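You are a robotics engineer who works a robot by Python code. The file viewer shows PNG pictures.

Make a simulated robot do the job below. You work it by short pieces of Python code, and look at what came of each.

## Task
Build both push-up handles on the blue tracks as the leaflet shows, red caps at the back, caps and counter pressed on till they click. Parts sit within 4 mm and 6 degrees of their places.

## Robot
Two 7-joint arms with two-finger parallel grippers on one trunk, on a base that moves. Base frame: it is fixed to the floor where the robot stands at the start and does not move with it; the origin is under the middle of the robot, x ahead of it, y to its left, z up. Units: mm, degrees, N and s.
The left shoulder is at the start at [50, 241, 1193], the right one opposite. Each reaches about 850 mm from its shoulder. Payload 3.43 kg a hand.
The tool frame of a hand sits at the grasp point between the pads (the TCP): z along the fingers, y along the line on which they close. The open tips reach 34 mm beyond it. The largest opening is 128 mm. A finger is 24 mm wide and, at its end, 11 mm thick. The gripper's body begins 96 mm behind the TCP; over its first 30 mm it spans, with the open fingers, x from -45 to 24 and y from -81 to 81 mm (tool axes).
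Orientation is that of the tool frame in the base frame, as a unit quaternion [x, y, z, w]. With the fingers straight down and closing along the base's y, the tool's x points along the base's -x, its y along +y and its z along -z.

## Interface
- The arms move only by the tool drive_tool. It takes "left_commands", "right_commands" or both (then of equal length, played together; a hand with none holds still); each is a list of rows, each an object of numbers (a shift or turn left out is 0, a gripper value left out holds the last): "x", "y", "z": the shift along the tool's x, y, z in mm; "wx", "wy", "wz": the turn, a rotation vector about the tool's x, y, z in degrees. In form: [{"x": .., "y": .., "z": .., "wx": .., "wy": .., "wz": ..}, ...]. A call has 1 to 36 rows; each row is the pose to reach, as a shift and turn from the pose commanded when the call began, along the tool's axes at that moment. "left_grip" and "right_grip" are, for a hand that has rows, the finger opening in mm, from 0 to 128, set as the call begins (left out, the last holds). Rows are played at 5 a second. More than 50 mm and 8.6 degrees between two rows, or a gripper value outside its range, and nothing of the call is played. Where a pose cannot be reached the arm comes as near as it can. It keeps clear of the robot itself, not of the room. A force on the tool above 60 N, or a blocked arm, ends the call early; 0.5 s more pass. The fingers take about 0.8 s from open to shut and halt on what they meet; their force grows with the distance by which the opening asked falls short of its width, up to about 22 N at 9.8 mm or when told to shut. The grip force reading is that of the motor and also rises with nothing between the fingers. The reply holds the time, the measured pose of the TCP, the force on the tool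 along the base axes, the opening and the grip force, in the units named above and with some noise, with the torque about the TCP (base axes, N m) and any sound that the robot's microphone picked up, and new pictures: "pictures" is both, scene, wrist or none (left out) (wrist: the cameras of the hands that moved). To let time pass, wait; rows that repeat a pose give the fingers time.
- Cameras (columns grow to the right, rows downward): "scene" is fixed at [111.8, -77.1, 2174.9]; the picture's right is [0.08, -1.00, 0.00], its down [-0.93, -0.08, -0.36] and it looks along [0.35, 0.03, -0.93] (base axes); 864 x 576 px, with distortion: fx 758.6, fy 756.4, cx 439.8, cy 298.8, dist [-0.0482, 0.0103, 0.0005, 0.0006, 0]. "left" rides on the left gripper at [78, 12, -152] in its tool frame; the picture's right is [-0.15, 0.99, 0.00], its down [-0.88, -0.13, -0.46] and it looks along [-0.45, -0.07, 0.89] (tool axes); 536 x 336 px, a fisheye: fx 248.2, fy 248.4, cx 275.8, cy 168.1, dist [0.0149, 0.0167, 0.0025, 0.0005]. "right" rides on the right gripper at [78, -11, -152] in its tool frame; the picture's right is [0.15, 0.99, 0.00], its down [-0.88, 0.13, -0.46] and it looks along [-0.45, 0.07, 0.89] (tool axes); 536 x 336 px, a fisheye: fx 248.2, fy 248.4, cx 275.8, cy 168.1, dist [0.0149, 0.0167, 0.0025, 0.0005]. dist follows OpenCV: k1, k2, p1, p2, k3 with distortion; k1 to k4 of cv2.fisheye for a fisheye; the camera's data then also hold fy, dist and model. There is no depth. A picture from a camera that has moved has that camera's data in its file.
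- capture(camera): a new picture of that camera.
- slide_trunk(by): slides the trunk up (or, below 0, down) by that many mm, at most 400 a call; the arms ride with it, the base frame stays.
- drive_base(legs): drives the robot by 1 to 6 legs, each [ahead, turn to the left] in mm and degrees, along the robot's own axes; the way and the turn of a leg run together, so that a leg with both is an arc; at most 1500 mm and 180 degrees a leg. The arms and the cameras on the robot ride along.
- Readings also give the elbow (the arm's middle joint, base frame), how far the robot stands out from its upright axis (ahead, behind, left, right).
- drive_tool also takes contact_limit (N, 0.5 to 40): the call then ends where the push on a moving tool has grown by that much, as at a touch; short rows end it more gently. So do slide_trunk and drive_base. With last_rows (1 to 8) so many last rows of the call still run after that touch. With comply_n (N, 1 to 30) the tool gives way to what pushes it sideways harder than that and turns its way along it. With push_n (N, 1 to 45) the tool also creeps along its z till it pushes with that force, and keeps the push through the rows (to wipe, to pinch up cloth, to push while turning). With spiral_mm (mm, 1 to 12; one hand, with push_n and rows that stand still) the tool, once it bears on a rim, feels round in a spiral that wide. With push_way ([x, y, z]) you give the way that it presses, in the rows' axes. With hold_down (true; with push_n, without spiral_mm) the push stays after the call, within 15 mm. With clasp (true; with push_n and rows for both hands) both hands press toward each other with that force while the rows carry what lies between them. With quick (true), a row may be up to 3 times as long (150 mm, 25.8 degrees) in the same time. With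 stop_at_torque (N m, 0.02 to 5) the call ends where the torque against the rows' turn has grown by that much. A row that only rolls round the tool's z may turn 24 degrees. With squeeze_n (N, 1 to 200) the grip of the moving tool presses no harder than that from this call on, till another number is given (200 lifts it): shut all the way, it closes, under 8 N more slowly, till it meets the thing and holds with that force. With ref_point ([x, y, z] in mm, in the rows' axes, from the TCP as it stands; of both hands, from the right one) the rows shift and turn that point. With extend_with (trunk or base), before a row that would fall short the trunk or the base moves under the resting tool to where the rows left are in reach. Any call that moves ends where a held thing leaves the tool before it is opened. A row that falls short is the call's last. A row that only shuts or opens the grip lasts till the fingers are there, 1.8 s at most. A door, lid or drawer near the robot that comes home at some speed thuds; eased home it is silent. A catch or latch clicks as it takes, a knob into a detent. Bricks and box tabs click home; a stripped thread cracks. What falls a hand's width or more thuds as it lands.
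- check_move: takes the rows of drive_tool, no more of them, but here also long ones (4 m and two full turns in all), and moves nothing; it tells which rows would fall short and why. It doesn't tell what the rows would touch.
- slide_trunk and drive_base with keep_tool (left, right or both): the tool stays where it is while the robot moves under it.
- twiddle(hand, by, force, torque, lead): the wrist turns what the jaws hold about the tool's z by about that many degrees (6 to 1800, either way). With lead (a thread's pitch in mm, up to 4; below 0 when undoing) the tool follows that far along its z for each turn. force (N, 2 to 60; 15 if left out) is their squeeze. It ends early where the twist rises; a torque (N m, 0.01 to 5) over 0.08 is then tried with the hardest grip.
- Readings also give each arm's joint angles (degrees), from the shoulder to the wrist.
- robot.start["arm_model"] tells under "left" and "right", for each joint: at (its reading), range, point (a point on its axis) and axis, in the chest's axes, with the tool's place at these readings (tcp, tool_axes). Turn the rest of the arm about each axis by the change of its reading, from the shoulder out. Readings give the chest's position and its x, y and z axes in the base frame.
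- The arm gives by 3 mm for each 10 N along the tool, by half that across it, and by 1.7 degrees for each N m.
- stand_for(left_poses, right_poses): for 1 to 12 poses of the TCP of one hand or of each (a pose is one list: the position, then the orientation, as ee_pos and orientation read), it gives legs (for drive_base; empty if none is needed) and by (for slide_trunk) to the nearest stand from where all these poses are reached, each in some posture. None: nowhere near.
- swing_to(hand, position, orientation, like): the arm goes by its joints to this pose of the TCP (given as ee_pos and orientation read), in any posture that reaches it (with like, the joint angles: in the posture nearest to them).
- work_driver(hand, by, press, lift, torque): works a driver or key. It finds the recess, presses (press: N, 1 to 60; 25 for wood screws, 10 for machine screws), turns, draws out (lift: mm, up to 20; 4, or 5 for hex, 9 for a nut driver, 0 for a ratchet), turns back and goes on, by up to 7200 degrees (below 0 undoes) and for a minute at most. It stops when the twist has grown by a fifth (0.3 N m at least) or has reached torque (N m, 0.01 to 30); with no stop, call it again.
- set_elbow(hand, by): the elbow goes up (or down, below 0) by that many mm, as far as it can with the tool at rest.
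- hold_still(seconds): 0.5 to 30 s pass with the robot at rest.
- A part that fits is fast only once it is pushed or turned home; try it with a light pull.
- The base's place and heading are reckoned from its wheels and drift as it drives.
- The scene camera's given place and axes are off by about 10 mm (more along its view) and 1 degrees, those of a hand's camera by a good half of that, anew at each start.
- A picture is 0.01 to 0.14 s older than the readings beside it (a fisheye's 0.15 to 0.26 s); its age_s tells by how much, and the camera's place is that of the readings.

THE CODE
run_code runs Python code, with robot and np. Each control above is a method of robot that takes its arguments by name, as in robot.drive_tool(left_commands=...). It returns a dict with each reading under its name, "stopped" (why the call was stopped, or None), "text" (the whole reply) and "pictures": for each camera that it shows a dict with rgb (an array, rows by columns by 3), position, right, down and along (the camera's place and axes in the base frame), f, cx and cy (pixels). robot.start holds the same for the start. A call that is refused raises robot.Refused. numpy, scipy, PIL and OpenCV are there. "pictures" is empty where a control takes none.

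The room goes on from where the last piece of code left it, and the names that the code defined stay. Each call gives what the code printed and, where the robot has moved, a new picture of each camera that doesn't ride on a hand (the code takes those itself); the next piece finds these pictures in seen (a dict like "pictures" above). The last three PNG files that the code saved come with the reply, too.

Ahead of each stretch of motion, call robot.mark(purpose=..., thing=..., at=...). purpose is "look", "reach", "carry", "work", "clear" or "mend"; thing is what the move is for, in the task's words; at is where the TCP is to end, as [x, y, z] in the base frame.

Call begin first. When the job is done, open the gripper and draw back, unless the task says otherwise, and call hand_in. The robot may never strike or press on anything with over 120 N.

Request:
begin()

```text
The code runs in /workdir/runs/start0.
clock: 0.0
left_ee_pos: [434.8, 74.5, 1100.1]
left_orientation: [-0.001, 1.0, 0.001, 0.0]
left_contact_force: [-0.4, 0.5, -0.9]
left_ft_torque: [0.0, -0.05, -0.02]
left_width: 127.9
left_gripper_force: 0.1
left_joint angles: [116.4, 24.0, -97.6, 94.8, 114.2, -91.5, 69.6]
left_elbow: [313.6, 346.7, 1319.6]
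right_ee_pos: [324.0, -183.7, 1153.5]
right_orientation: [-0.001, 1.0, -0.001, 0.0]
right_contact_force: [0.0, -0.3, -0.6]
right_ft_torque: [0.01, 0.0, 0.02]
right_width: 128.1
right_gripper_force: 0.0
right_joint angles: [106.0, 45.8, -67.0, 119.3, -61.4, 113.0, -98.1]
right_elbow: [267.5, -449.6, 1260.2]
trunk travel left (down, up): [-364.0, 37.0]
robot x, y, heading: [0.8, -0.2, -0.1]
stands out: [479.0, 280.0, 410.0, 518.0]
chest position: [0.4, 0.6, 1192.4]
chest axes: [[1.0, 0.0, 0.0], [0.0, 1.0, 0.0], [0.0, 0.0, 1.0]]
at 0 s; pictures: scene
```

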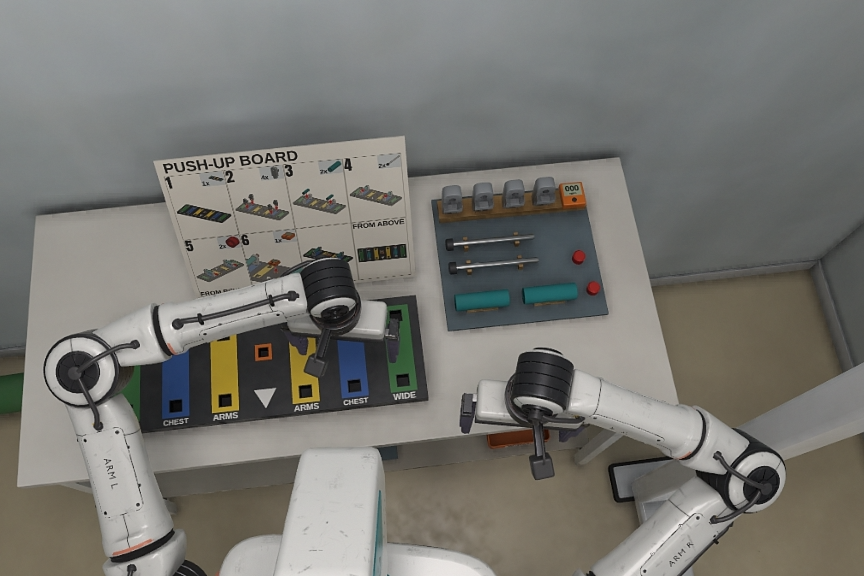

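```python
from PIL import Image
import cv2, os
print(robot.start.keys())
print(robot.start['arm_model'])
P={}
for c in ['scene','left','right']:
    r=robot.capture(camera=c)
    p=r['pictures'][c]; P[c]=p
    print(c,{k:v for k,v in p.items() if k!='rgb'})
def sv(rgb,name,box=None,s=1):
    im=Image.fromarray(np.asarray(rgb).astype(np.uint8))
    if box: im=im.crop(box)
    im=im.resize((int(im.width*s),int(im.height*s)),Image.LANCZOS); im.save(name)
sv(P['scene']['rgb'],'a.png',(140,120,430,310),5)
sv(P['left']['rgb'],'l.png',None,2.5)
sv(P['right']['rgb'],'r.png',None,2.5)
```

```text
dict_keys(['stopped', 'text', 'clock', 'left_ee_pos', 'left_orientation', 'left_contact_force', 'left_ft_torque', 'left_width', 'left_gripper_force', 'left_joint angles', 'left_elbow', 'right_ee_pos', 'right_orientation', 'right_contact_force', 'right_ft_torque', 'right_width', 'right_gripper_force', 'right_joint angles', 'right_elbow', 'trunk travel left (down, up)', 'robot x, y, heading', 'stands out', 'chest position', 'chest axes', 'pictures', 'arm_model'])
{'left': {'at': [116.41, 23.98, -97.63, 94.75, 114.19, -91.46, 69.56], 'range': [[-66.0, 170.0], [-23.0, 147.0], [-147.0, 147.0], [2.0, 144.0], [-164.0, 164.0], [-115.0, 115.0], [-172.0, 172.0]], 'point': [[50.0, 176.7, 0.0], [50.0, 241.1, 0.0], [126.1, 278.9, 37.8], [312.1, 349.0, 127.2], [362.7, 265.7, 137.9], [434.2, 74.7, 143.3], [434.3, 74.7, 88.3]], 'axis': [[0.0, -1.0, 0.0], [-0.4448, 0.0, 0.8956], [-0.8183, -0.4063, -0.4065], [0.3926, 0.1213, -0.9117], [-0.3505, 0.9362, -0.0263], [-0.9365, -0.3507, -0.0005], [-0.0007, 0.0006, 1.0]], 'slides': [False, False, False, False, False, False, False], 'tcp': [434.4, 74.6, -92.7], 'tool_axes': [[-1.0, -0.0016, -0.0007], [-0.0016, 1.0, -0.0006], [0.0007, -0.0006, -1.0]]}, 'right': {'at':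 [105.96, 45.76, -67.01, 119.34, -61.44, 113.03, -98.15], 'range': [[-66.0, 170.0], [-23.0, 147.0], [-147.0, 147.0], [2.0, 144.0], [-164.0, 164.0], [-115.0, 115.0], [-172.0, 172.0]], 'point': [[50.0, -176.8, 0.0], [50.0, -241.2, 0.0], [112.4, -307.8, 17.8], [268.5, -450.4, 70.6], [297.9, -369.1, 117.0], [324.5, -183.3, 196.8], [324.5, -183.3, 141.8]], 'axis': [[0.0, -1.0, 0.0], [0.275, 0.0, -0.9614], [0.6708, -0.7164, 0.1919], [-0.5221, -0.2725, 0.8082], [0.1304, 0.911, 0.3914], [-0.9899, 0.1418, -0.0003], [0.0003, 0.0001, -1.0]], 'slides': [False, False, False, False, False, False, False], 'tcp': [324.5, -183.3, -39.2], 'tool_axes': [[-1.0, 0.0001, -0.0003], [0.0001, 1.0, 0.0001], [0.0003, 0.0001, -1.0]]}}
scene {'position': array([ 111.8,  -77.1, 2174.9]), 'right': array([ 0.081 , -0.9967,  0.    ]), 'down': array([-0.9314, -0.0757, -0.3561]), 'along': array([ 0.3549,  0.0288, -0.9344]), 'f': 758.6, 'cx': 439.8, 'cy': 298.8, 'fy': 756.4, 'dist': array([-0.0482,  0.0103,  0.0005,  0.0006,  0.    ]), 'model': 'radial', 'age_s': 0.096}
left {'position': array([ 356.8,   86.2, 1251.8]), 'right': array([ 1.435e-01,  9.897e-01, -8.000e-04]), 'down': array([ 0.88  , -0.1272,  0.4576]), 'along': array([ 0.4528, -0.0665, -0.8892]), 'f': 248.2, 'cx': 275.8, 'cy': 168.1, 'fy': 248.4, 'dist': array([0.0149, 0.0167, 0.0025, 0.0005]), 'model': 'fisheye', 'age_s': 0.246}
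right {'position': array([ 247. , -195. , 1304.2]), 'right': array([-1.469e-01,  9.891e-01,  9.000e-04]), 'down': array([0.8803, 0.1303, 0.4562]), 'along': array([ 0.4512,  0.0678, -0.8899]), 'f': 248.2, 'cx': 275.8, 'cy': 168.1, 'fy': 248.4, 'dist': array([0.0149, 0.0167, 0.0025, 0.0005]), 'model': 'fisheye', 'age_s': 0.245}
at 0 s; pictures: a.png, l.png, r.png
```

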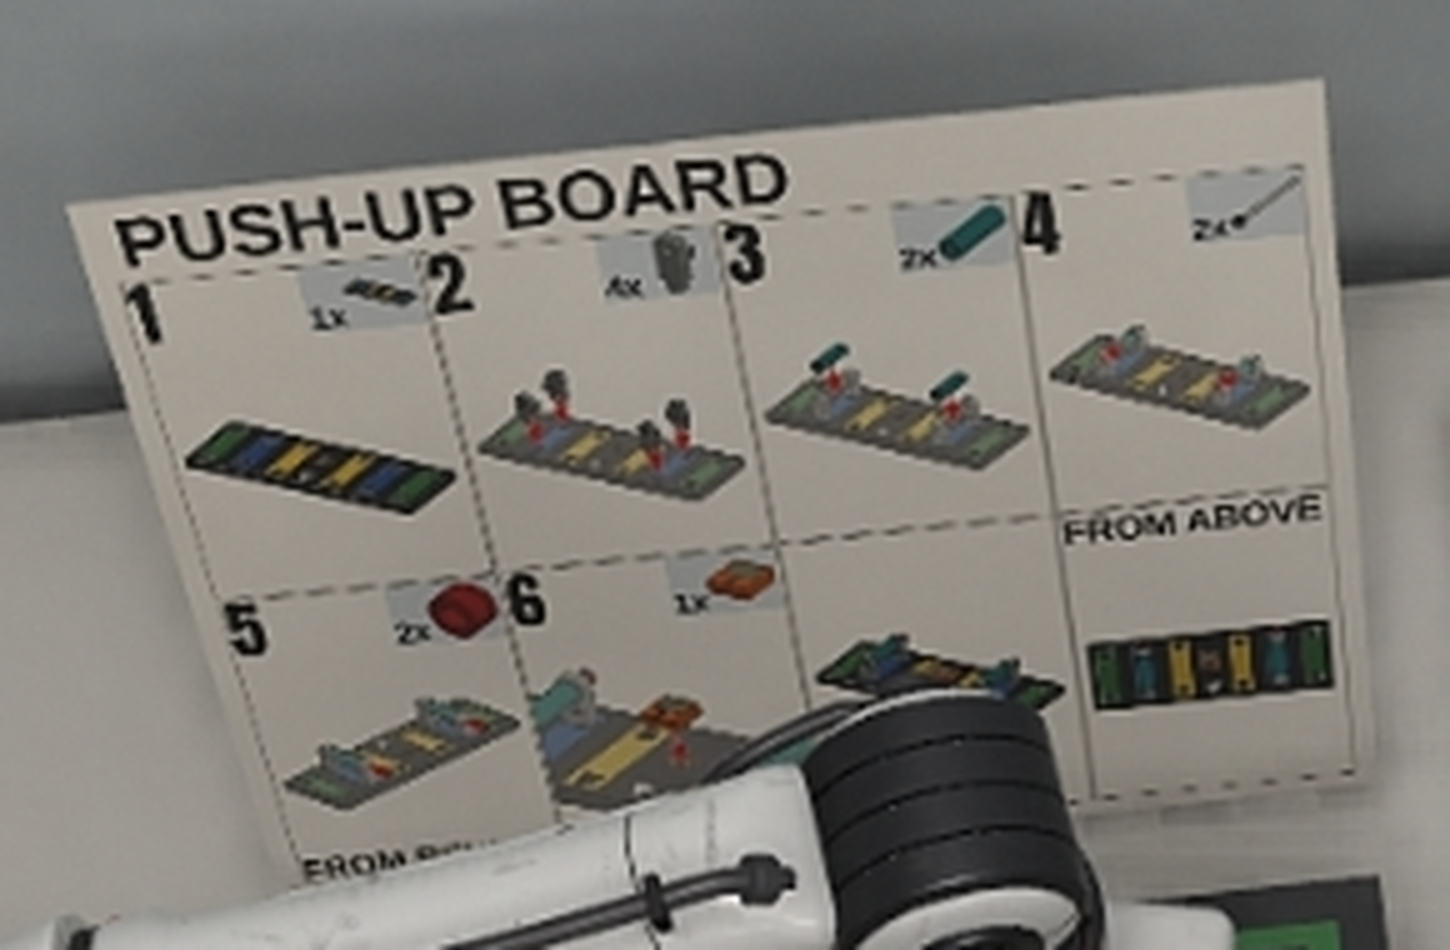

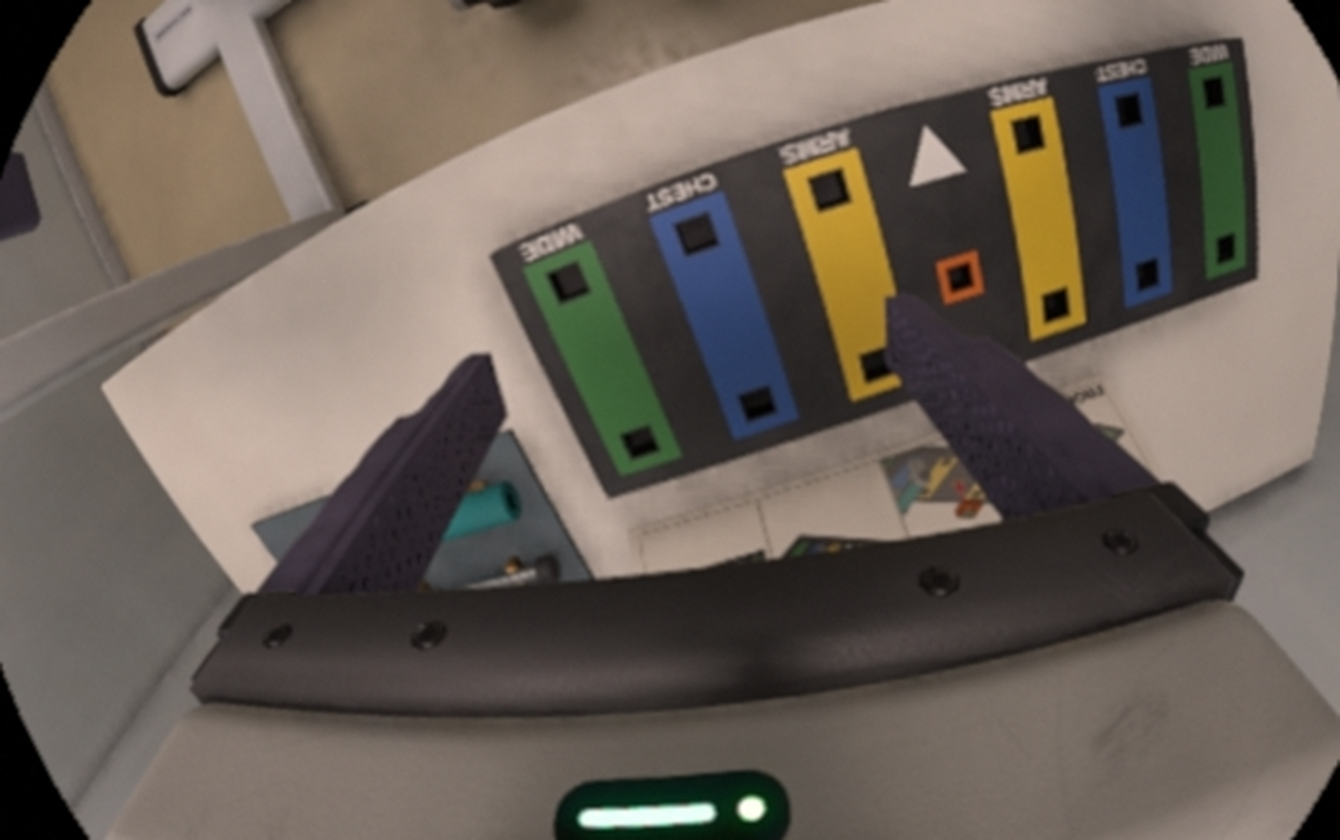

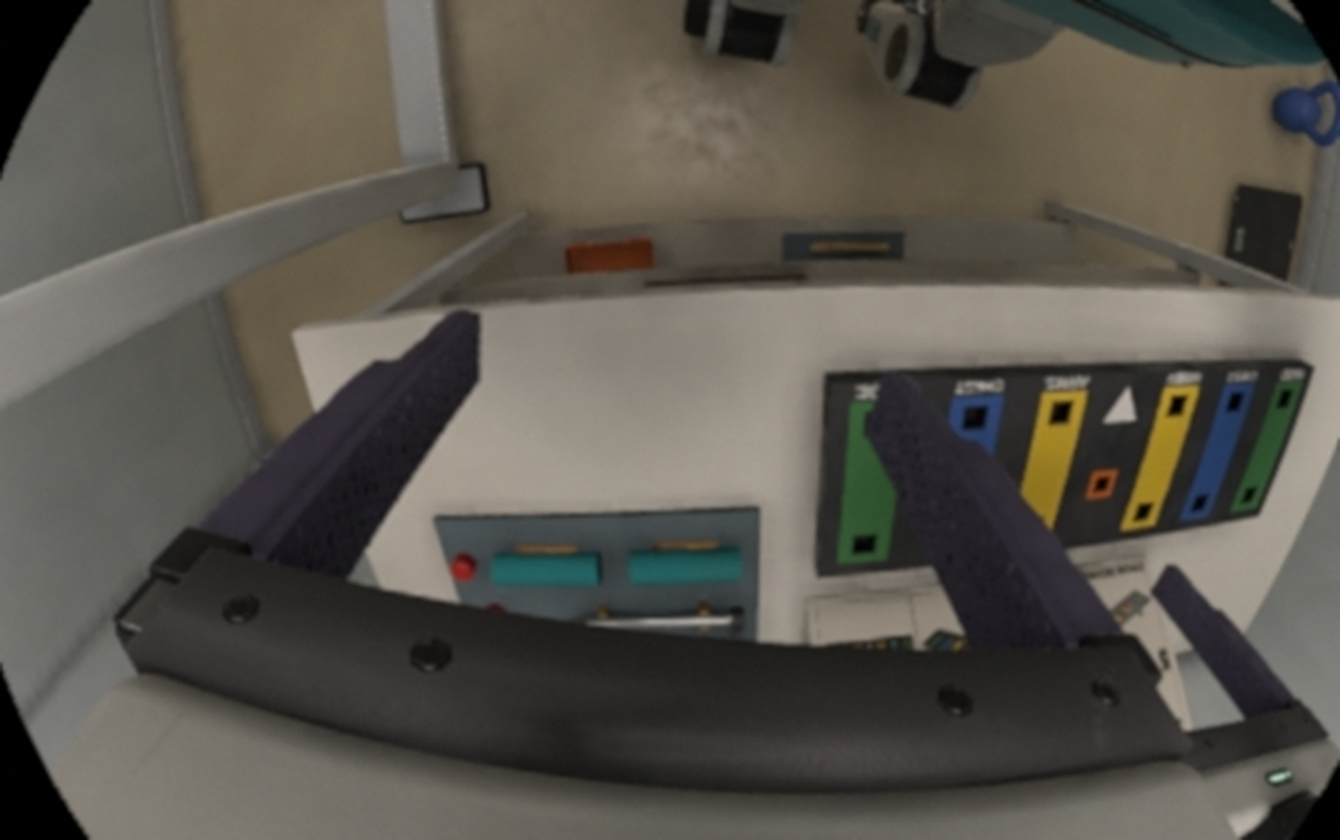

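```python
def cap(c,n=4):
    ims=[]
    for i in range(n):
        p=robot.capture(camera=c)['pictures'][c]; ims.append(np.asarray(p['rgb']).astype(float))
    p=dict(p); p['rgb']=np.clip(np.mean(ims,0),0,255).astype(np.uint8); return p
S0=cap('scene',8)
sv(S0['rgb'],'a.png',(420,160,630,340),7)
sv(S0['rgb'],'b.png',(220,150,410,235),8)
sv(S0['rgb'],'c.png',(180,220,420,300),7)
```

```text
at 0 s; pictures: a.png, b.png, c.png
```

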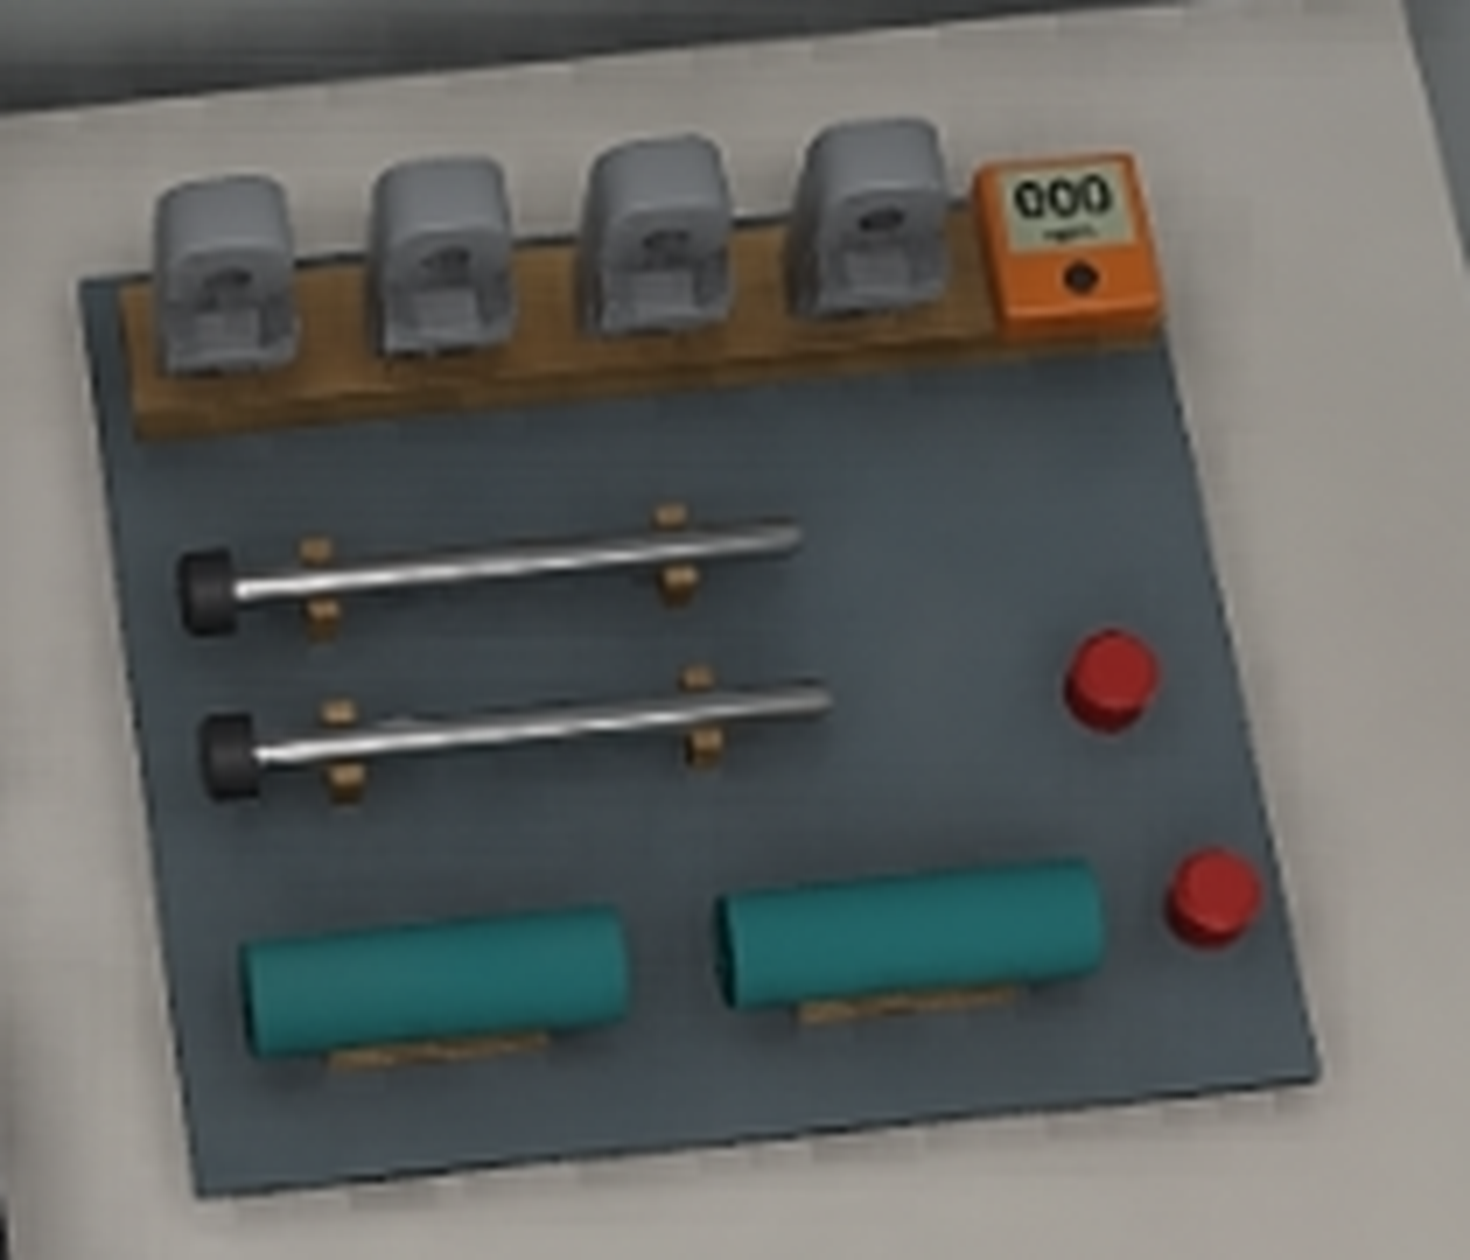

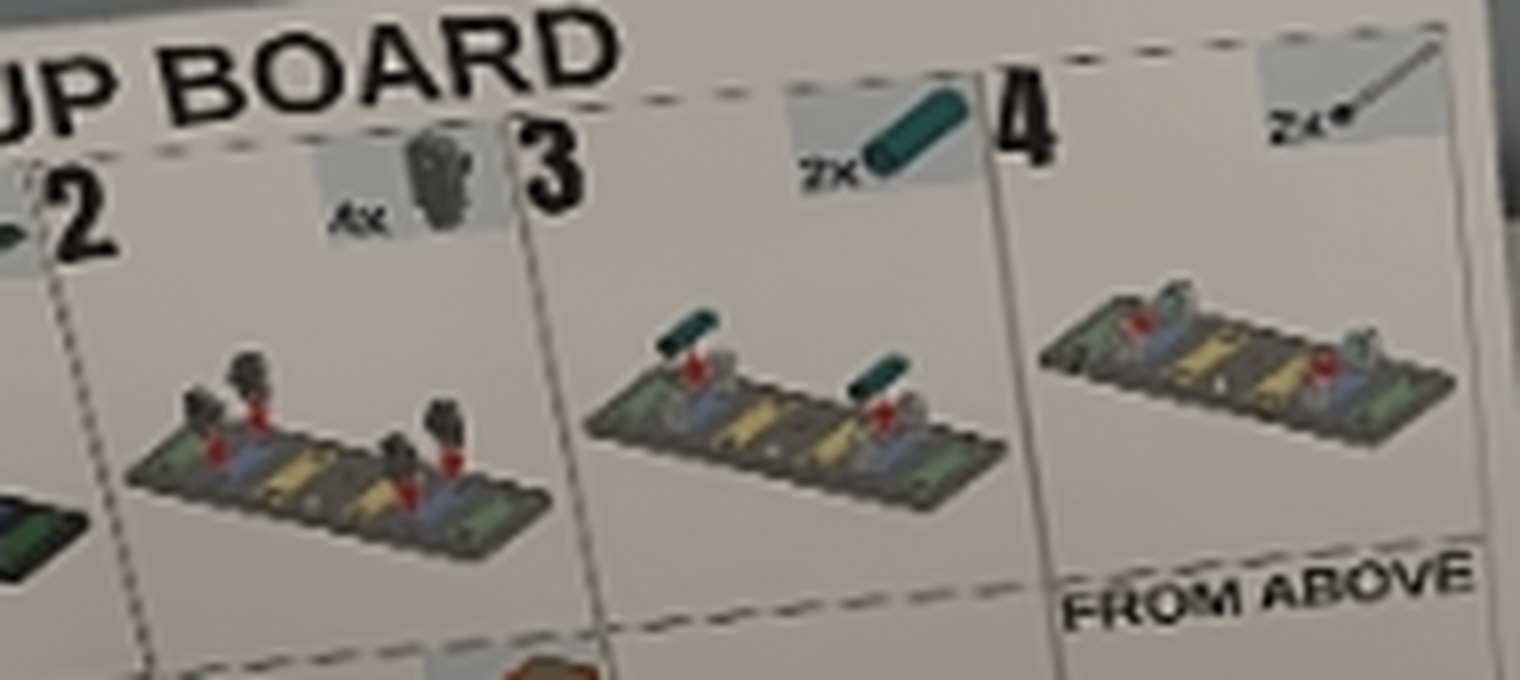

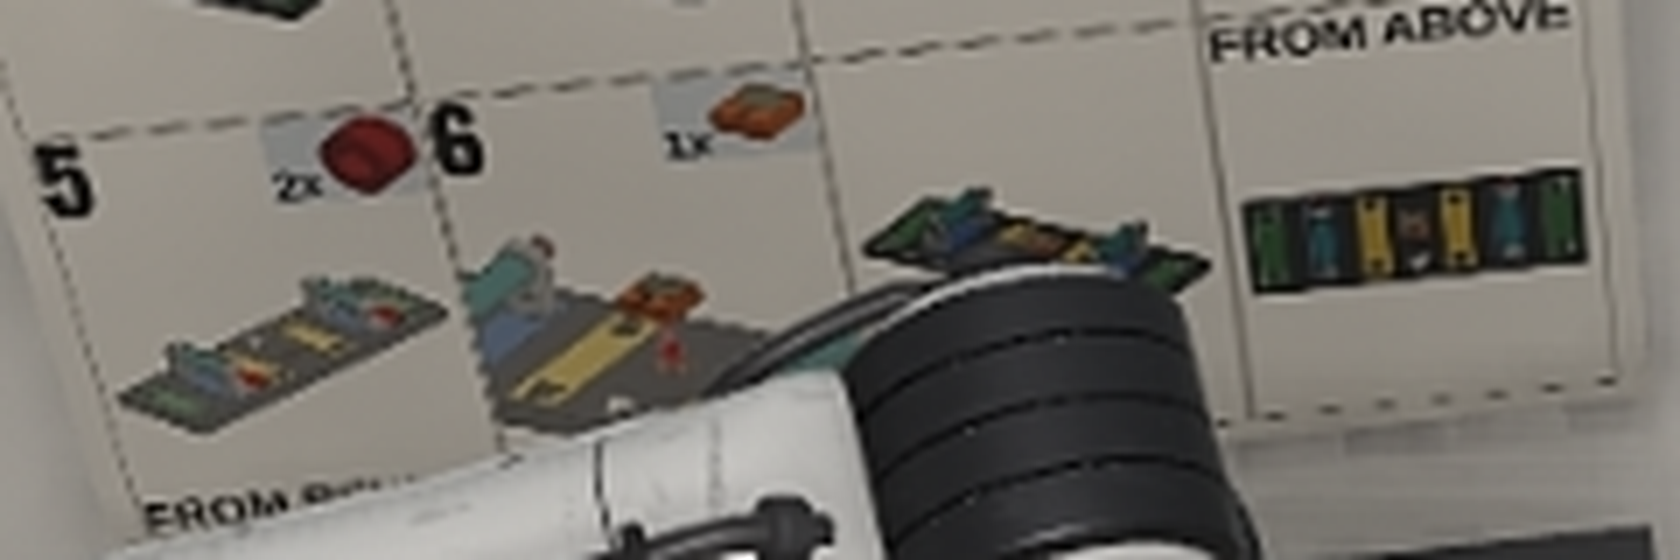

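```python
from scipy.spatial.transform import Rotation as Rot
from scipy.optimize import least_squares
np.set_printoptions(precision=2,suppress=True,linewidth=150)
def K(p): return np.array([[p['f'],0,p['cx']],[0,p['fy'],p['cy']],[0,0,1.]])
def Rc(p):
    M=np.array([p['right'],p['down'],p['along']],float).T
    u,_,vt=np.linalg.svd(M); return u@vt
def ray(p,uv):
    uv=np.array(uv,float).reshape(-1,1,2)
    if p['model']=='fisheye': n=cv2.fisheye.undistortPoints(uv,K(p),np.array(p['dist'],float))
    else: n=cv2.undistortPoints(uv,K(p),np.array(p['dist'],float))
    n=n.reshape(-1,2); d=np.c_[n,np.ones(len(n))]@Rc(p).T
    return d/np.linalg.norm(d,axis=1,keepdims=True)
def proj(p,X):
    X=np.array(X,float).reshape(-1,3); Xc=(X-np.array(p['position']))@Rc(p)
    if p['model']=='fisheye':
        r=np.hypot(Xc[:,0],Xc[:,1]); th=np.arctan2(r,Xc[:,2]); k=p['dist']
        td=th*(1+k[0]*th**2+k[1]*th**4+k[2]*th**6+k[3]*th**8); s=td/np.maximum(r,1e-9)
        return np.c_[p['f']*Xc[:,0]*s+p['cx'],p['fy']*Xc[:,1]*s+p['cy']]
    return cv2.projectPoints(Xc,np.zeros(3),np.zeros(3),K(p),np.array(p['dist'],float))[0].reshape(-1,2)
def onz(p,uv,z):
    d=ray(p,uv); o=np.array(p['position']); return o+d*((z-o[2])/d[:,2])[:,None]
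def tri(obs):
    A=np.zeros((3,3));b=np.zeros(3)
    for p,uv in obs:
        d=ray(p,uv)[0];M=np.eye(3)-np.outer(d,d);A+=M;b+=M@np.array(p['position'])
    X=np.linalg.solve(A,b); return X,[np.round(proj(p,X)[0]-uv,1) for p,uv in obs]
from PIL import ImageDraw
def svg(p,name,box=None,s=4,step=10,pts=None,gam=1):
    rgb=p['rgb'] if isinstance(p,dict) else p
    if gam!=1: rgb=(255*(np.asarray(rgb)/255.)**gam)
    im=Image.fromarray(np.asarray(rgb).astype(np.uint8))
    if box is None: box=(0,0,im.width,im.height)
    im=im.crop(box); im=im.resize((int(im.width*s),int(im.height*s)),Image.BICUBIC)
    d=ImageDraw.Draw(im)
    if step:
        for x in range((box[0]//step+1)*step,box[2],step):
            X=(x-box[0]+.5)*s; d.line([(X,0),(X,8)],fill=(255,255,0)); d.text((X+2,8),str(x),fill=(255,255,0))
            for y in range((box[1]//step+1)*step,box[3],step):
                Y=(y-box[1]+.5)*s; d.ellipse([X-1,Y-1,X+1,Y+1],fill=(255,255,0))
        for y in range((box[1]//step+1)*step,box[3],step):
            Y=(y-box[1]+.5)*s; d.line([(0,Y),(8,Y)],fill=(255,255,0)); d.text((10,Y-5),str(y),fill=(255,255,0))
    if pts is not None:
        for u,v in pts:
            X=(u-box[0]+.5)*s;Y=(v-box[1]+.5)*s; d.ellipse([X-1.5,Y-1.5,X+1.5,Y+1.5],fill=(255,0,255))
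    im.save(name)
L0=cap('left',6);R0=cap('right',6)
svg(S0,'a.png',(130,290,440,440),5)
svg(L0,'l.png',(190,0,520,210),5)
svg(R0,'r.png',(160,130,536,270),4.4)
```

```text
at 0 s; pictures: a.png, l.png, r.png
```

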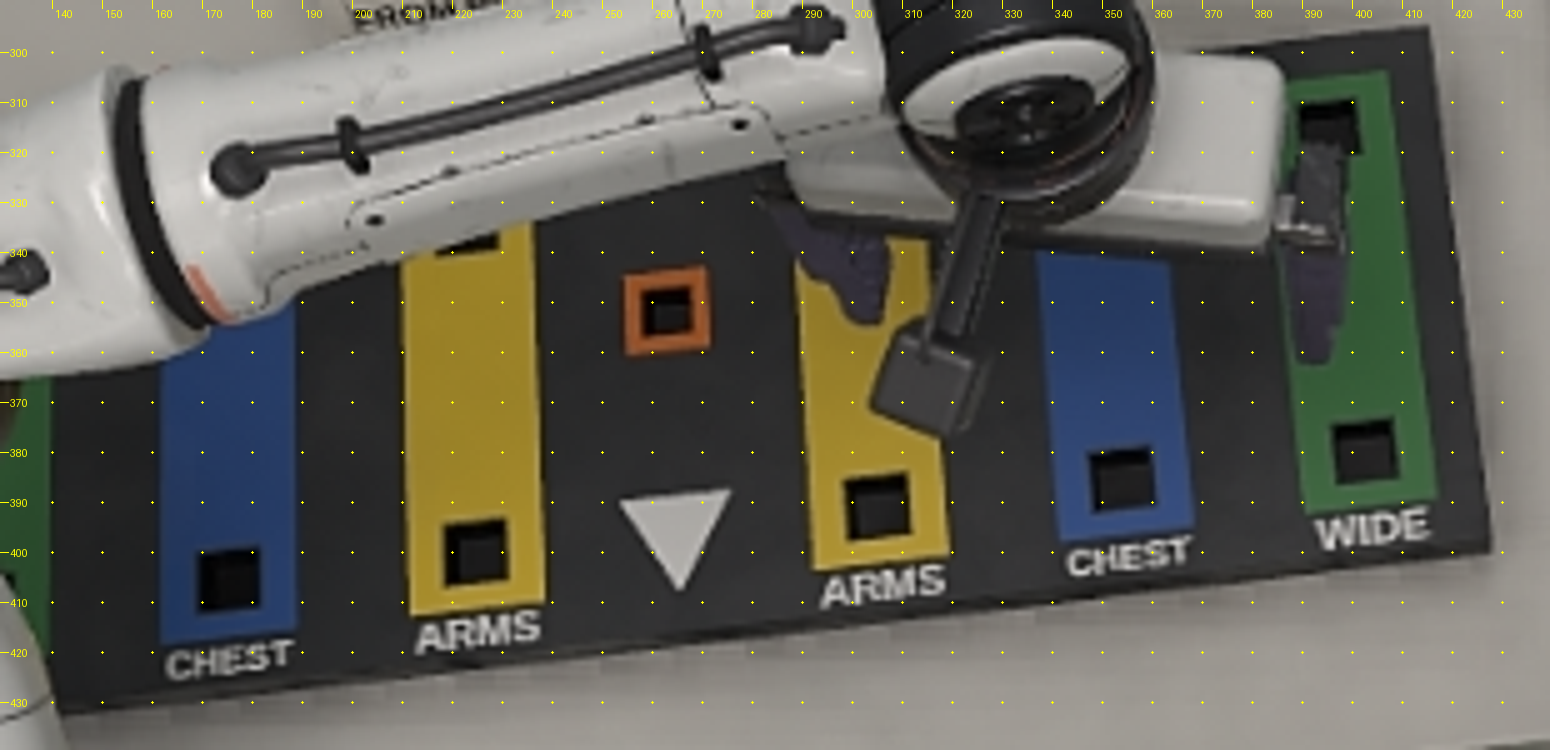

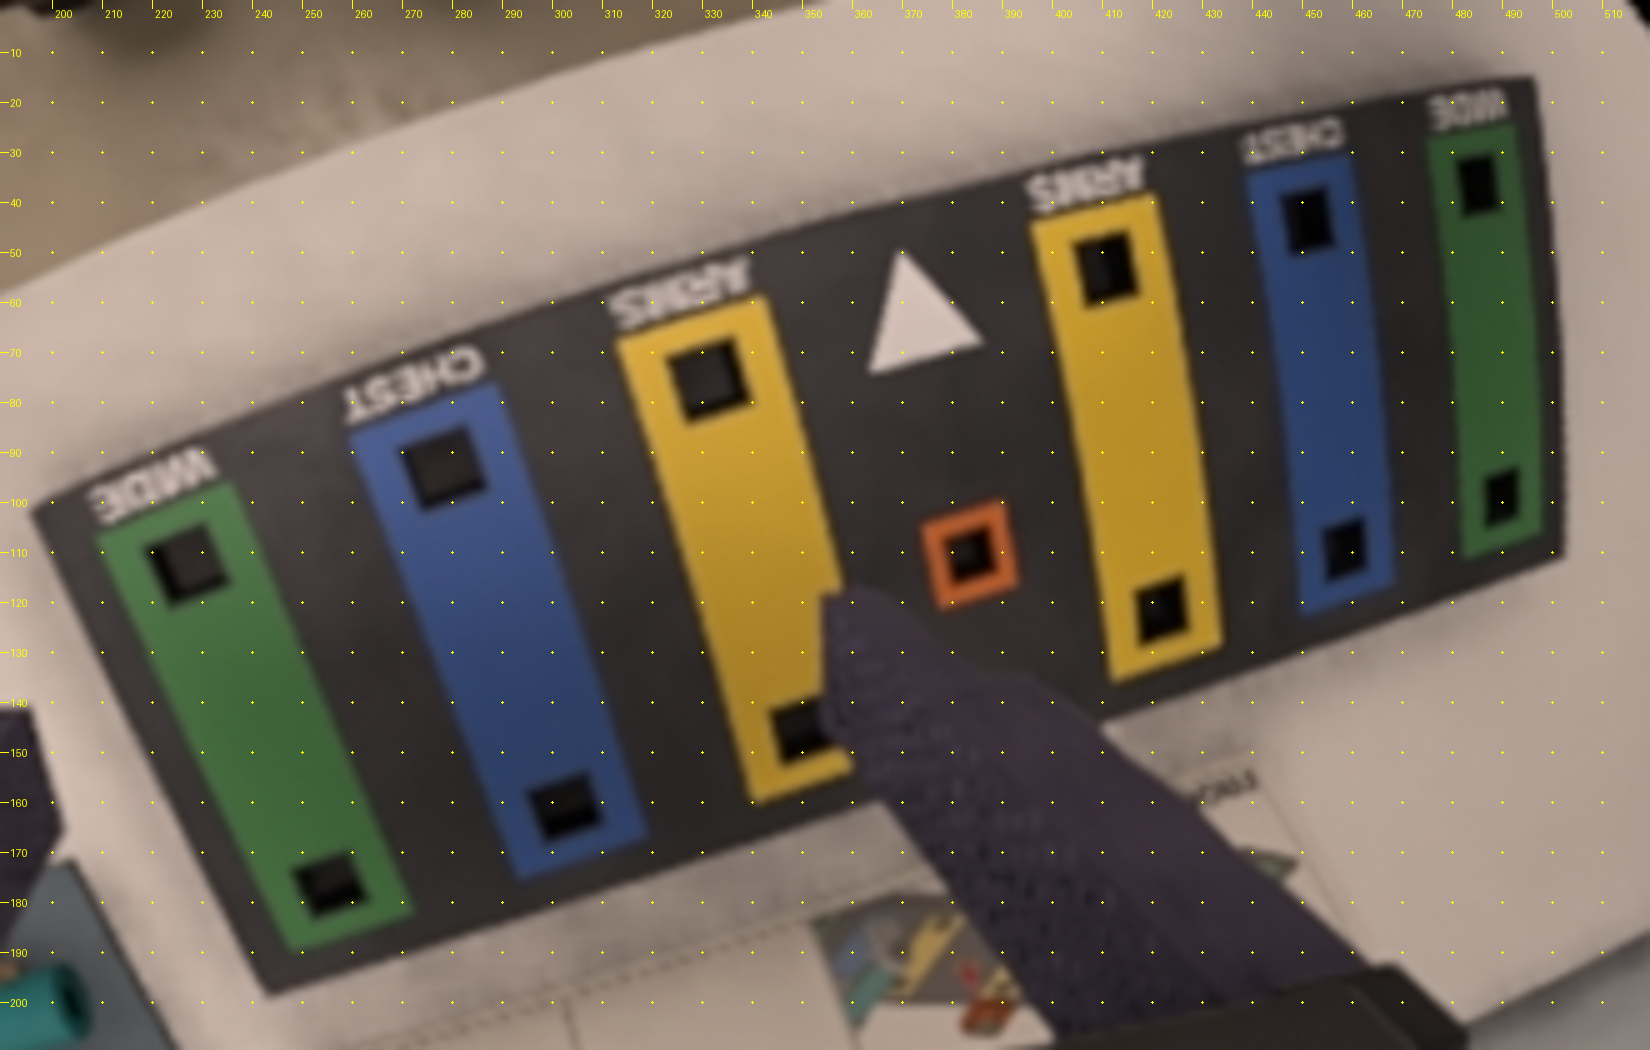

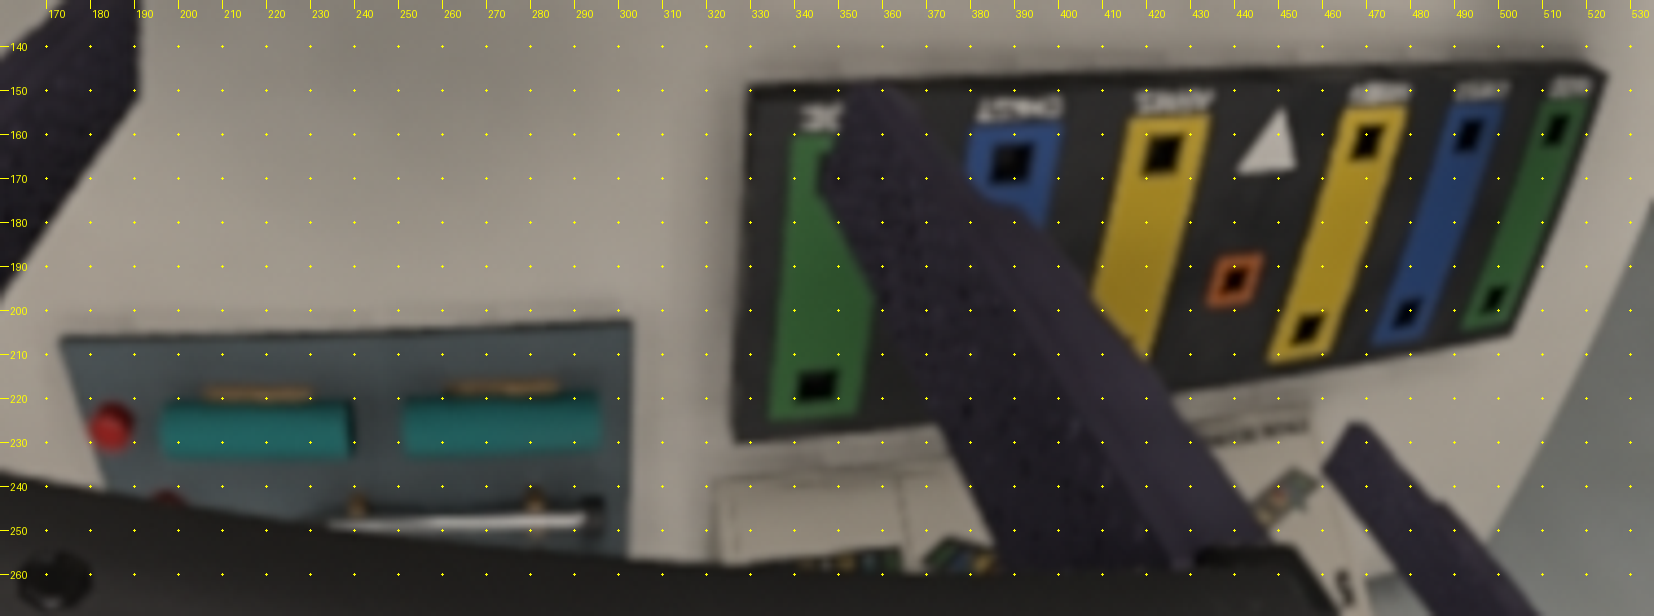

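```python
F={
'gRf':{'S':(402.4,379.9),'L':(227,112.7)},
'gRb':{'L':(255.5,176.7),'R':(345,217.2)},
'bRf':{'S':(353.9,385.3),'L':(278.4,93.2),'R':(389.2,166.3)},
'bRb':{'L':(302.5,161.2)},
'yRf':{'S':(305,390.8),'L':(331.4,75.6),'R':(423.7,164.4)},
'c':{'S':(262.9,351.7),'L':(383.3,110.4),'R':(440,193)},
'yLf':{'S':(224.7,400),'L':(410.7,53.2),'R':(470,161.5)},
'yLb':{'L':(421.8,121.8),'R':(456.7,204)},
'bLf':{'S':(175.2,405.6),'L':(451.2,43.6),'R':(493.3,160.1)},
'bLb':{'L':(458.6,109.4),'R':(479.4,200.5)},
'gLf':{'L':(485.3,36.5),'R':(513,158.8)},
'gLb':{'L':(490,99),'R':(499,197.3)},
'cRf':{'S':(427.8,398.5),'L':(195.6,102),'R':(329.8,152)},
'cRb':{'S':(415.3,295),'L':(243.2,198.8),'R':(326.5,230)},
}
C0={'S':S0,'L':L0,'R':R0}
for k,v in F.items():
    if len(v)>1:
        print(k,tri([(C0[c],uv) for c,uv in v.items()]))
        if len(v)==3: print('    LR',tri([(C0[c],v[c]) for c in 'LR']))
for z in [850,860]:
  for k,v in F.items():
    print(k,[ (c,onz(C0[c],uv,z)[0]) for c,uv in v.items()])
```

```text
gRf (array([428.09,  11.71, 941.35]), [array([-0.2,  1.2]), array([0.1, 1.5])])
gRb (array([571.23,  17.12, 861.17]), [array([-0.2,  1.7]), array([ 0.5, -1.3])])
bRf (array([432.62,  89.05, 853.33]), [array([7.7, 2.4]), array([6.1, 2.7]), array([ 2.6, -0.6])])
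    LR (array([428.4 ,  78.9 , 861.54]), [array([-0.4,  2. ]), array([ 0.8, -1.3])])
yRf (array([415.94, 179.  , 847.23]), [array([6.1, 2.7]), array([6.1, 3.6]), array([ 1.1, -1.1])])
    LR (array([409.89, 164.75, 863.61]), [array([-0.6,  1.9]), array([ 0.8, -1.1])])
c (array([486.44, 272.32, 839.53]), [array([4. , 1.4]), array([4.8, 3.3]), array([ 0.1, -1.9])])
    LR (array([475.29, 250.77, 864.61]), [array([-0.6,  2. ]), array([ 0.8, -1.2])])
yLf (array([386.41, 326.11, 842.91]), [array([3.4, 3.4]), array([4.4, 4.5]), array([ 0.1, -1.2])])
    LR (array([379.71, 302.22, 866.87]), [array([-0.7,  1.6]), array([ 0.9, -0.8])])
yLb (array([501.91, 329.39, 865.03]), [array([-0.6,  1.7]), array([ 0.7, -1. ])])
bLf (array([367.62, 414.45, 844.23]), [array([2.5, 3.8]), array([3.5, 4.6]), array([-0., -1.])])
    LR (array([361.36, 383.65, 870.53]), [array([-0.8,  1.2]), array([ 0.8, -0.6])])
bLb (array([481.93, 410.56, 868.76]), [array([-0.7,  1.5]), array([ 0.8, -0.8])])
gLf (array([343.71, 464.87, 872.2 ]), [array([-0.7,  0.9]), array([ 0.7, -0.4])])
gLb (array([462.88, 490.05, 872.08]), [array([-0.8,  1.3]), array([ 0.8, -0.7])])
cRf (array([419.53, -48.65, 861.14]), [array([10. ,  1.5]), array([4.3, 0.9]), array([6.1, 0.3])])
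    LR (array([420.05, -58.71, 855.64]), [array([-0.3,  1.7]), array([ 0.7, -1.2])])
cRb (array([615.18,  -7.15, 861.03]), [array([8.9, 0.4]), array([3.9, 0.9]), array([ 4.2, -0.7])])
    LR (array([617.05, -15.84, 858.43]), [array([-0.2,  1.4]), array([ 0.4, -1.1])])
gRf [('S', array([453.71,  18.09, 850.  ])), ('L', array([446.45,  -9.79, 850.  ]))]
gRb [('L', array([573.78,  16.26, 850.  ])), ('R', array([583.3 ,  22.41, 850.  ]))]
bRf [('S', array([436.64, 103.83, 850.  ])), ('L', array([427.34,  79.87, 850.  ])), ('R', array([436.43,  85.22, 850.  ]))]
bRb [('L', array([554.46, 105.8 , 850.  ]))]
yRf [('S', array([419.32, 190.01, 850.  ])), ('L', array([408.7 , 168.71, 850.  ])), ('R', array([418.  , 174.75, 850.  ]))]
c [('S', array([485.57, 277.37, 850.  ])), ('L', array([476.24, 258.13, 850.  ])), ('R', array([486.49, 264.7 , 850.  ]))]
yLf [('S', array([390.53, 331.19, 850.  ])), ('L', array([377.98, 313.25, 850.  ])), ('R', array([387.41, 319.53, 850.  ]))]
yLb [('L', array([504.28, 339.84, 850.  ])), ('R', array([513.97, 346.55, 850.  ]))]
bLf [('S', array([372.86, 418.2 , 850.  ])), ('L', array([359.3 , 401.45, 850.  ])), ('R', array([368.84, 408.8 , 850.  ]))]
bLb [('L', array([485.01, 427.86, 850.  ])), ('R', array([495.05, 435.19, 850.  ]))]
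gLf [('L', array([340.98, 489.07, 850.  ])), ('R', array([350.35, 496.19, 850.  ]))]
gLb [('L', array([466.29, 515.53, 850.  ])), ('R', array([476.51, 522.74, 850.  ]))]
cRf [('S', array([423.37, -30.35, 850.  ])), ('L', array([418.24, -59.57, 850.  ])), ('R', array([425.1 , -57.71, 850.  ]))]
cRb [('S', array([618.92,  10.12, 850.  ])), ('L', array([619.37, -17.  , 850.  ])), ('R', array([627.6 , -12.43, 850.  ]))]
gRf [('S', array([451.13,  17.37, 860.  ])), ('L', array([444.22,  -7.4 , 860.  ]))]
gRb [('L', array([568.38,  18.  , 860.  ])), ('R', array([575.9 ,  17.63, 860.  ]))]
bRf [('S', array([434.18, 102.46, 860.  ])), ('L', array([425.58,  80.03, 860.  ])), ('R', array([432.26,  79.05, 860.  ]))]
bRb [('L', array([549.54, 105.31, 860.  ]))]
yRf [('S', array([417., 188., 860.])), ('L', array([407.41, 166.65, 860.  ])), ('R', array([414.24, 166.61, 860.  ]))]
c [('S', array([482.75, 274.69, 860.  ])), ('L', array([473.27, 253.85, 860.  ])), ('R', array([481.22, 254.58, 860.  ]))]
yLf [('S', array([388.43, 328.11, 860.  ])), ('L', array([377.46, 307.6 , 860.  ])), ('R', array([384.32, 308.2 , 860.  ]))]
yLb [('L', array([500.61, 333.52, 860.  ])), ('R', array([508.09, 334.62, 860.  ]))]
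bLf [('S', array([370.89, 414.46, 860.  ])), ('L', array([359.24, 393.6 , 860.  ])), ('R', array([366.16, 395.51, 860.  ]))]
bLb [('L', array([481.82, 419.36, 860.  ])), ('R', array([489.59, 421.31, 860.  ]))]
gLf [('L', array([341.38, 479.04, 860.  ])), ('R', array([348.07, 480.97, 860.  ]))]
gLb [('L', array([463.57, 504.84, 860.  ])), ('R', array([471.46, 506.94, 860.  ]))]
cRf [('S', array([421.01, -30.71, 860.  ])), ('L', array([416.71, -55.94, 860.  ])), ('R', array([421.18, -60.73, 860.  ]))]
cRb [('S', array([615.09,   9.46, 860.  ])), ('L', array([612.83, -14.43, 860.  ])), ('R', array([619.22, -16.45, 860.  ]))]
at 0 s; pictures: none, as the robot has not moved
```

```python
def a2s(x,y): return (420+x/7-.5,160+y/7-.5)
print('tray corners',tri([(S0,a2s(195,1192)),(R0,(303,203)),(L0,(204.5,171.5))]), tri([(R0,(303,203)),(L0,(204.5,171.5))]))
for n,uv,z in [('trayFL',(195,1192),845),('trayFR',(1320,1072),845),('trayBL',(80,280),845),('p1',(222,215),925),('p2',(440,195),925),('p3',(660,175),925),('p4',(878,155),925),('cnt',(1070,232),885),
 ('pinA h',(207,592),865),('pinA t',(803,537),865),('pinB h',(230,757),865),('pinB t',(833,698),865),('g1a',(250,1000),868),('g1b',(628,962),868),('g2a',(728,952),868),('g2b',(1100,915),868),('cap1',(1115,670),865),('cap2',(1217,888),865)]:
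    print(n,onz(S0,a2s(*uv),z)[0])
for n,uv in [('tFL',(18,486)),('tFR',(679,405)),('tBR',(620,157)),('tBL',(36,215)),('tF',(460,436)),('leafBR',(415,276))]:
    print(n,onz(S0,uv,840)[0])
for uv in [(118,132),(250,120),(400,114),(520,117)]: print('R table edge',onz(R0,uv,840)[0])
for uv in [(42,154),(140,84),(350,0)]: print('L table edge',onz(L0,uv,840)[0])
print('leaf',onz(L0,[(251,211),(439,151)],840), onz(R0,[(321,237),(457,219)],840))
for z in [950,1000,1050,1100]: print(z,onz(S0,[(405,136),(153,161)],z))
svg(S0,'a.png',None,2,50)
svg(R0,'r.png',None,3,20)
```

```text
tray corners (array([554.88, -73.41, 846.85]), [array([9.9, 1.4]), array([ 5.8, -0.3]), array([3.3, 1.5])]) (array([558.55, -84.05, 838.81]), [array([ 0.6, -1.5]), array([-0.3,  1.9])])
trayFL [556.82 -54.97 845.  ]
trayFR [ 614.76 -351.41  845.  ]
trayBL [825.51  -1.52 845.  ]
p1 [805.2  -42.15 925.  ]
p2 [816.01 -99.75 925.  ]
p3 [ 826.94 -158.1   925.  ]
p4 [ 837.91 -216.16  925.  ]
cnt [ 841.31 -274.11  885.  ]
pinA h [722.04 -45.21 865.  ]
pinA t [ 751.82 -206.02  865.  ]
pinB h [673.81 -55.11 865.  ]
pinB t [ 704.34 -215.83  865.  ]
g1a [603.48 -65.63 868.  ]
g1b [ 622.26 -164.19  868.  ]
g2a [ 627.24 -190.38  868.  ]
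g2b [ 645.79 -288.27  868.  ]
cap1 [ 718.89 -291.65  865.  ]
cap2 [ 657.32 -319.75  865.  ]
tFL [209.12 671.14 840.  ]
tFR [ 449.64 -480.66  840.  ]
tBR [ 957.68 -376.65  840.  ]
tBL [732.71 782.42 840.  ]
tF [362.87 -92.44 840.  ]
leafBR [661.46  14.95 840.  ]
R table edge [ 444.36 -521.99  840.  ]
R table edge [ 386.09 -224.5   840.  ]
R table edge [320.48  75.98 840.  ]
R table edge [235.3  462.93 840.  ]
L table edge [ 443.87 -516.43  840.  ]
L table edge [ 364.23 -160.94  840.  ]
L table edge [286.43 215.13 840.  ]
leaf [[658.23  -9.92 840.  ]
 [575.51 397.12 840.  ]] [[660.97 -16.34 840.  ]
 [570.92 394.42 840.  ]]
950 [[900.5   52.92 950.  ]
 [809.99 519.28 950.  ]]
1000 [[ 868.3    47.61 1000.  ]
 [ 781.49  494.93 1000.  ]]
1050 [[ 836.11   42.3  1050.  ]
 [ 752.99  470.59 1050.  ]]
1100 [[ 803.91   37.   1100.  ]
 [ 724.49  446.24 1100.  ]]
at 0 s; pictures: a.png, r.png
```

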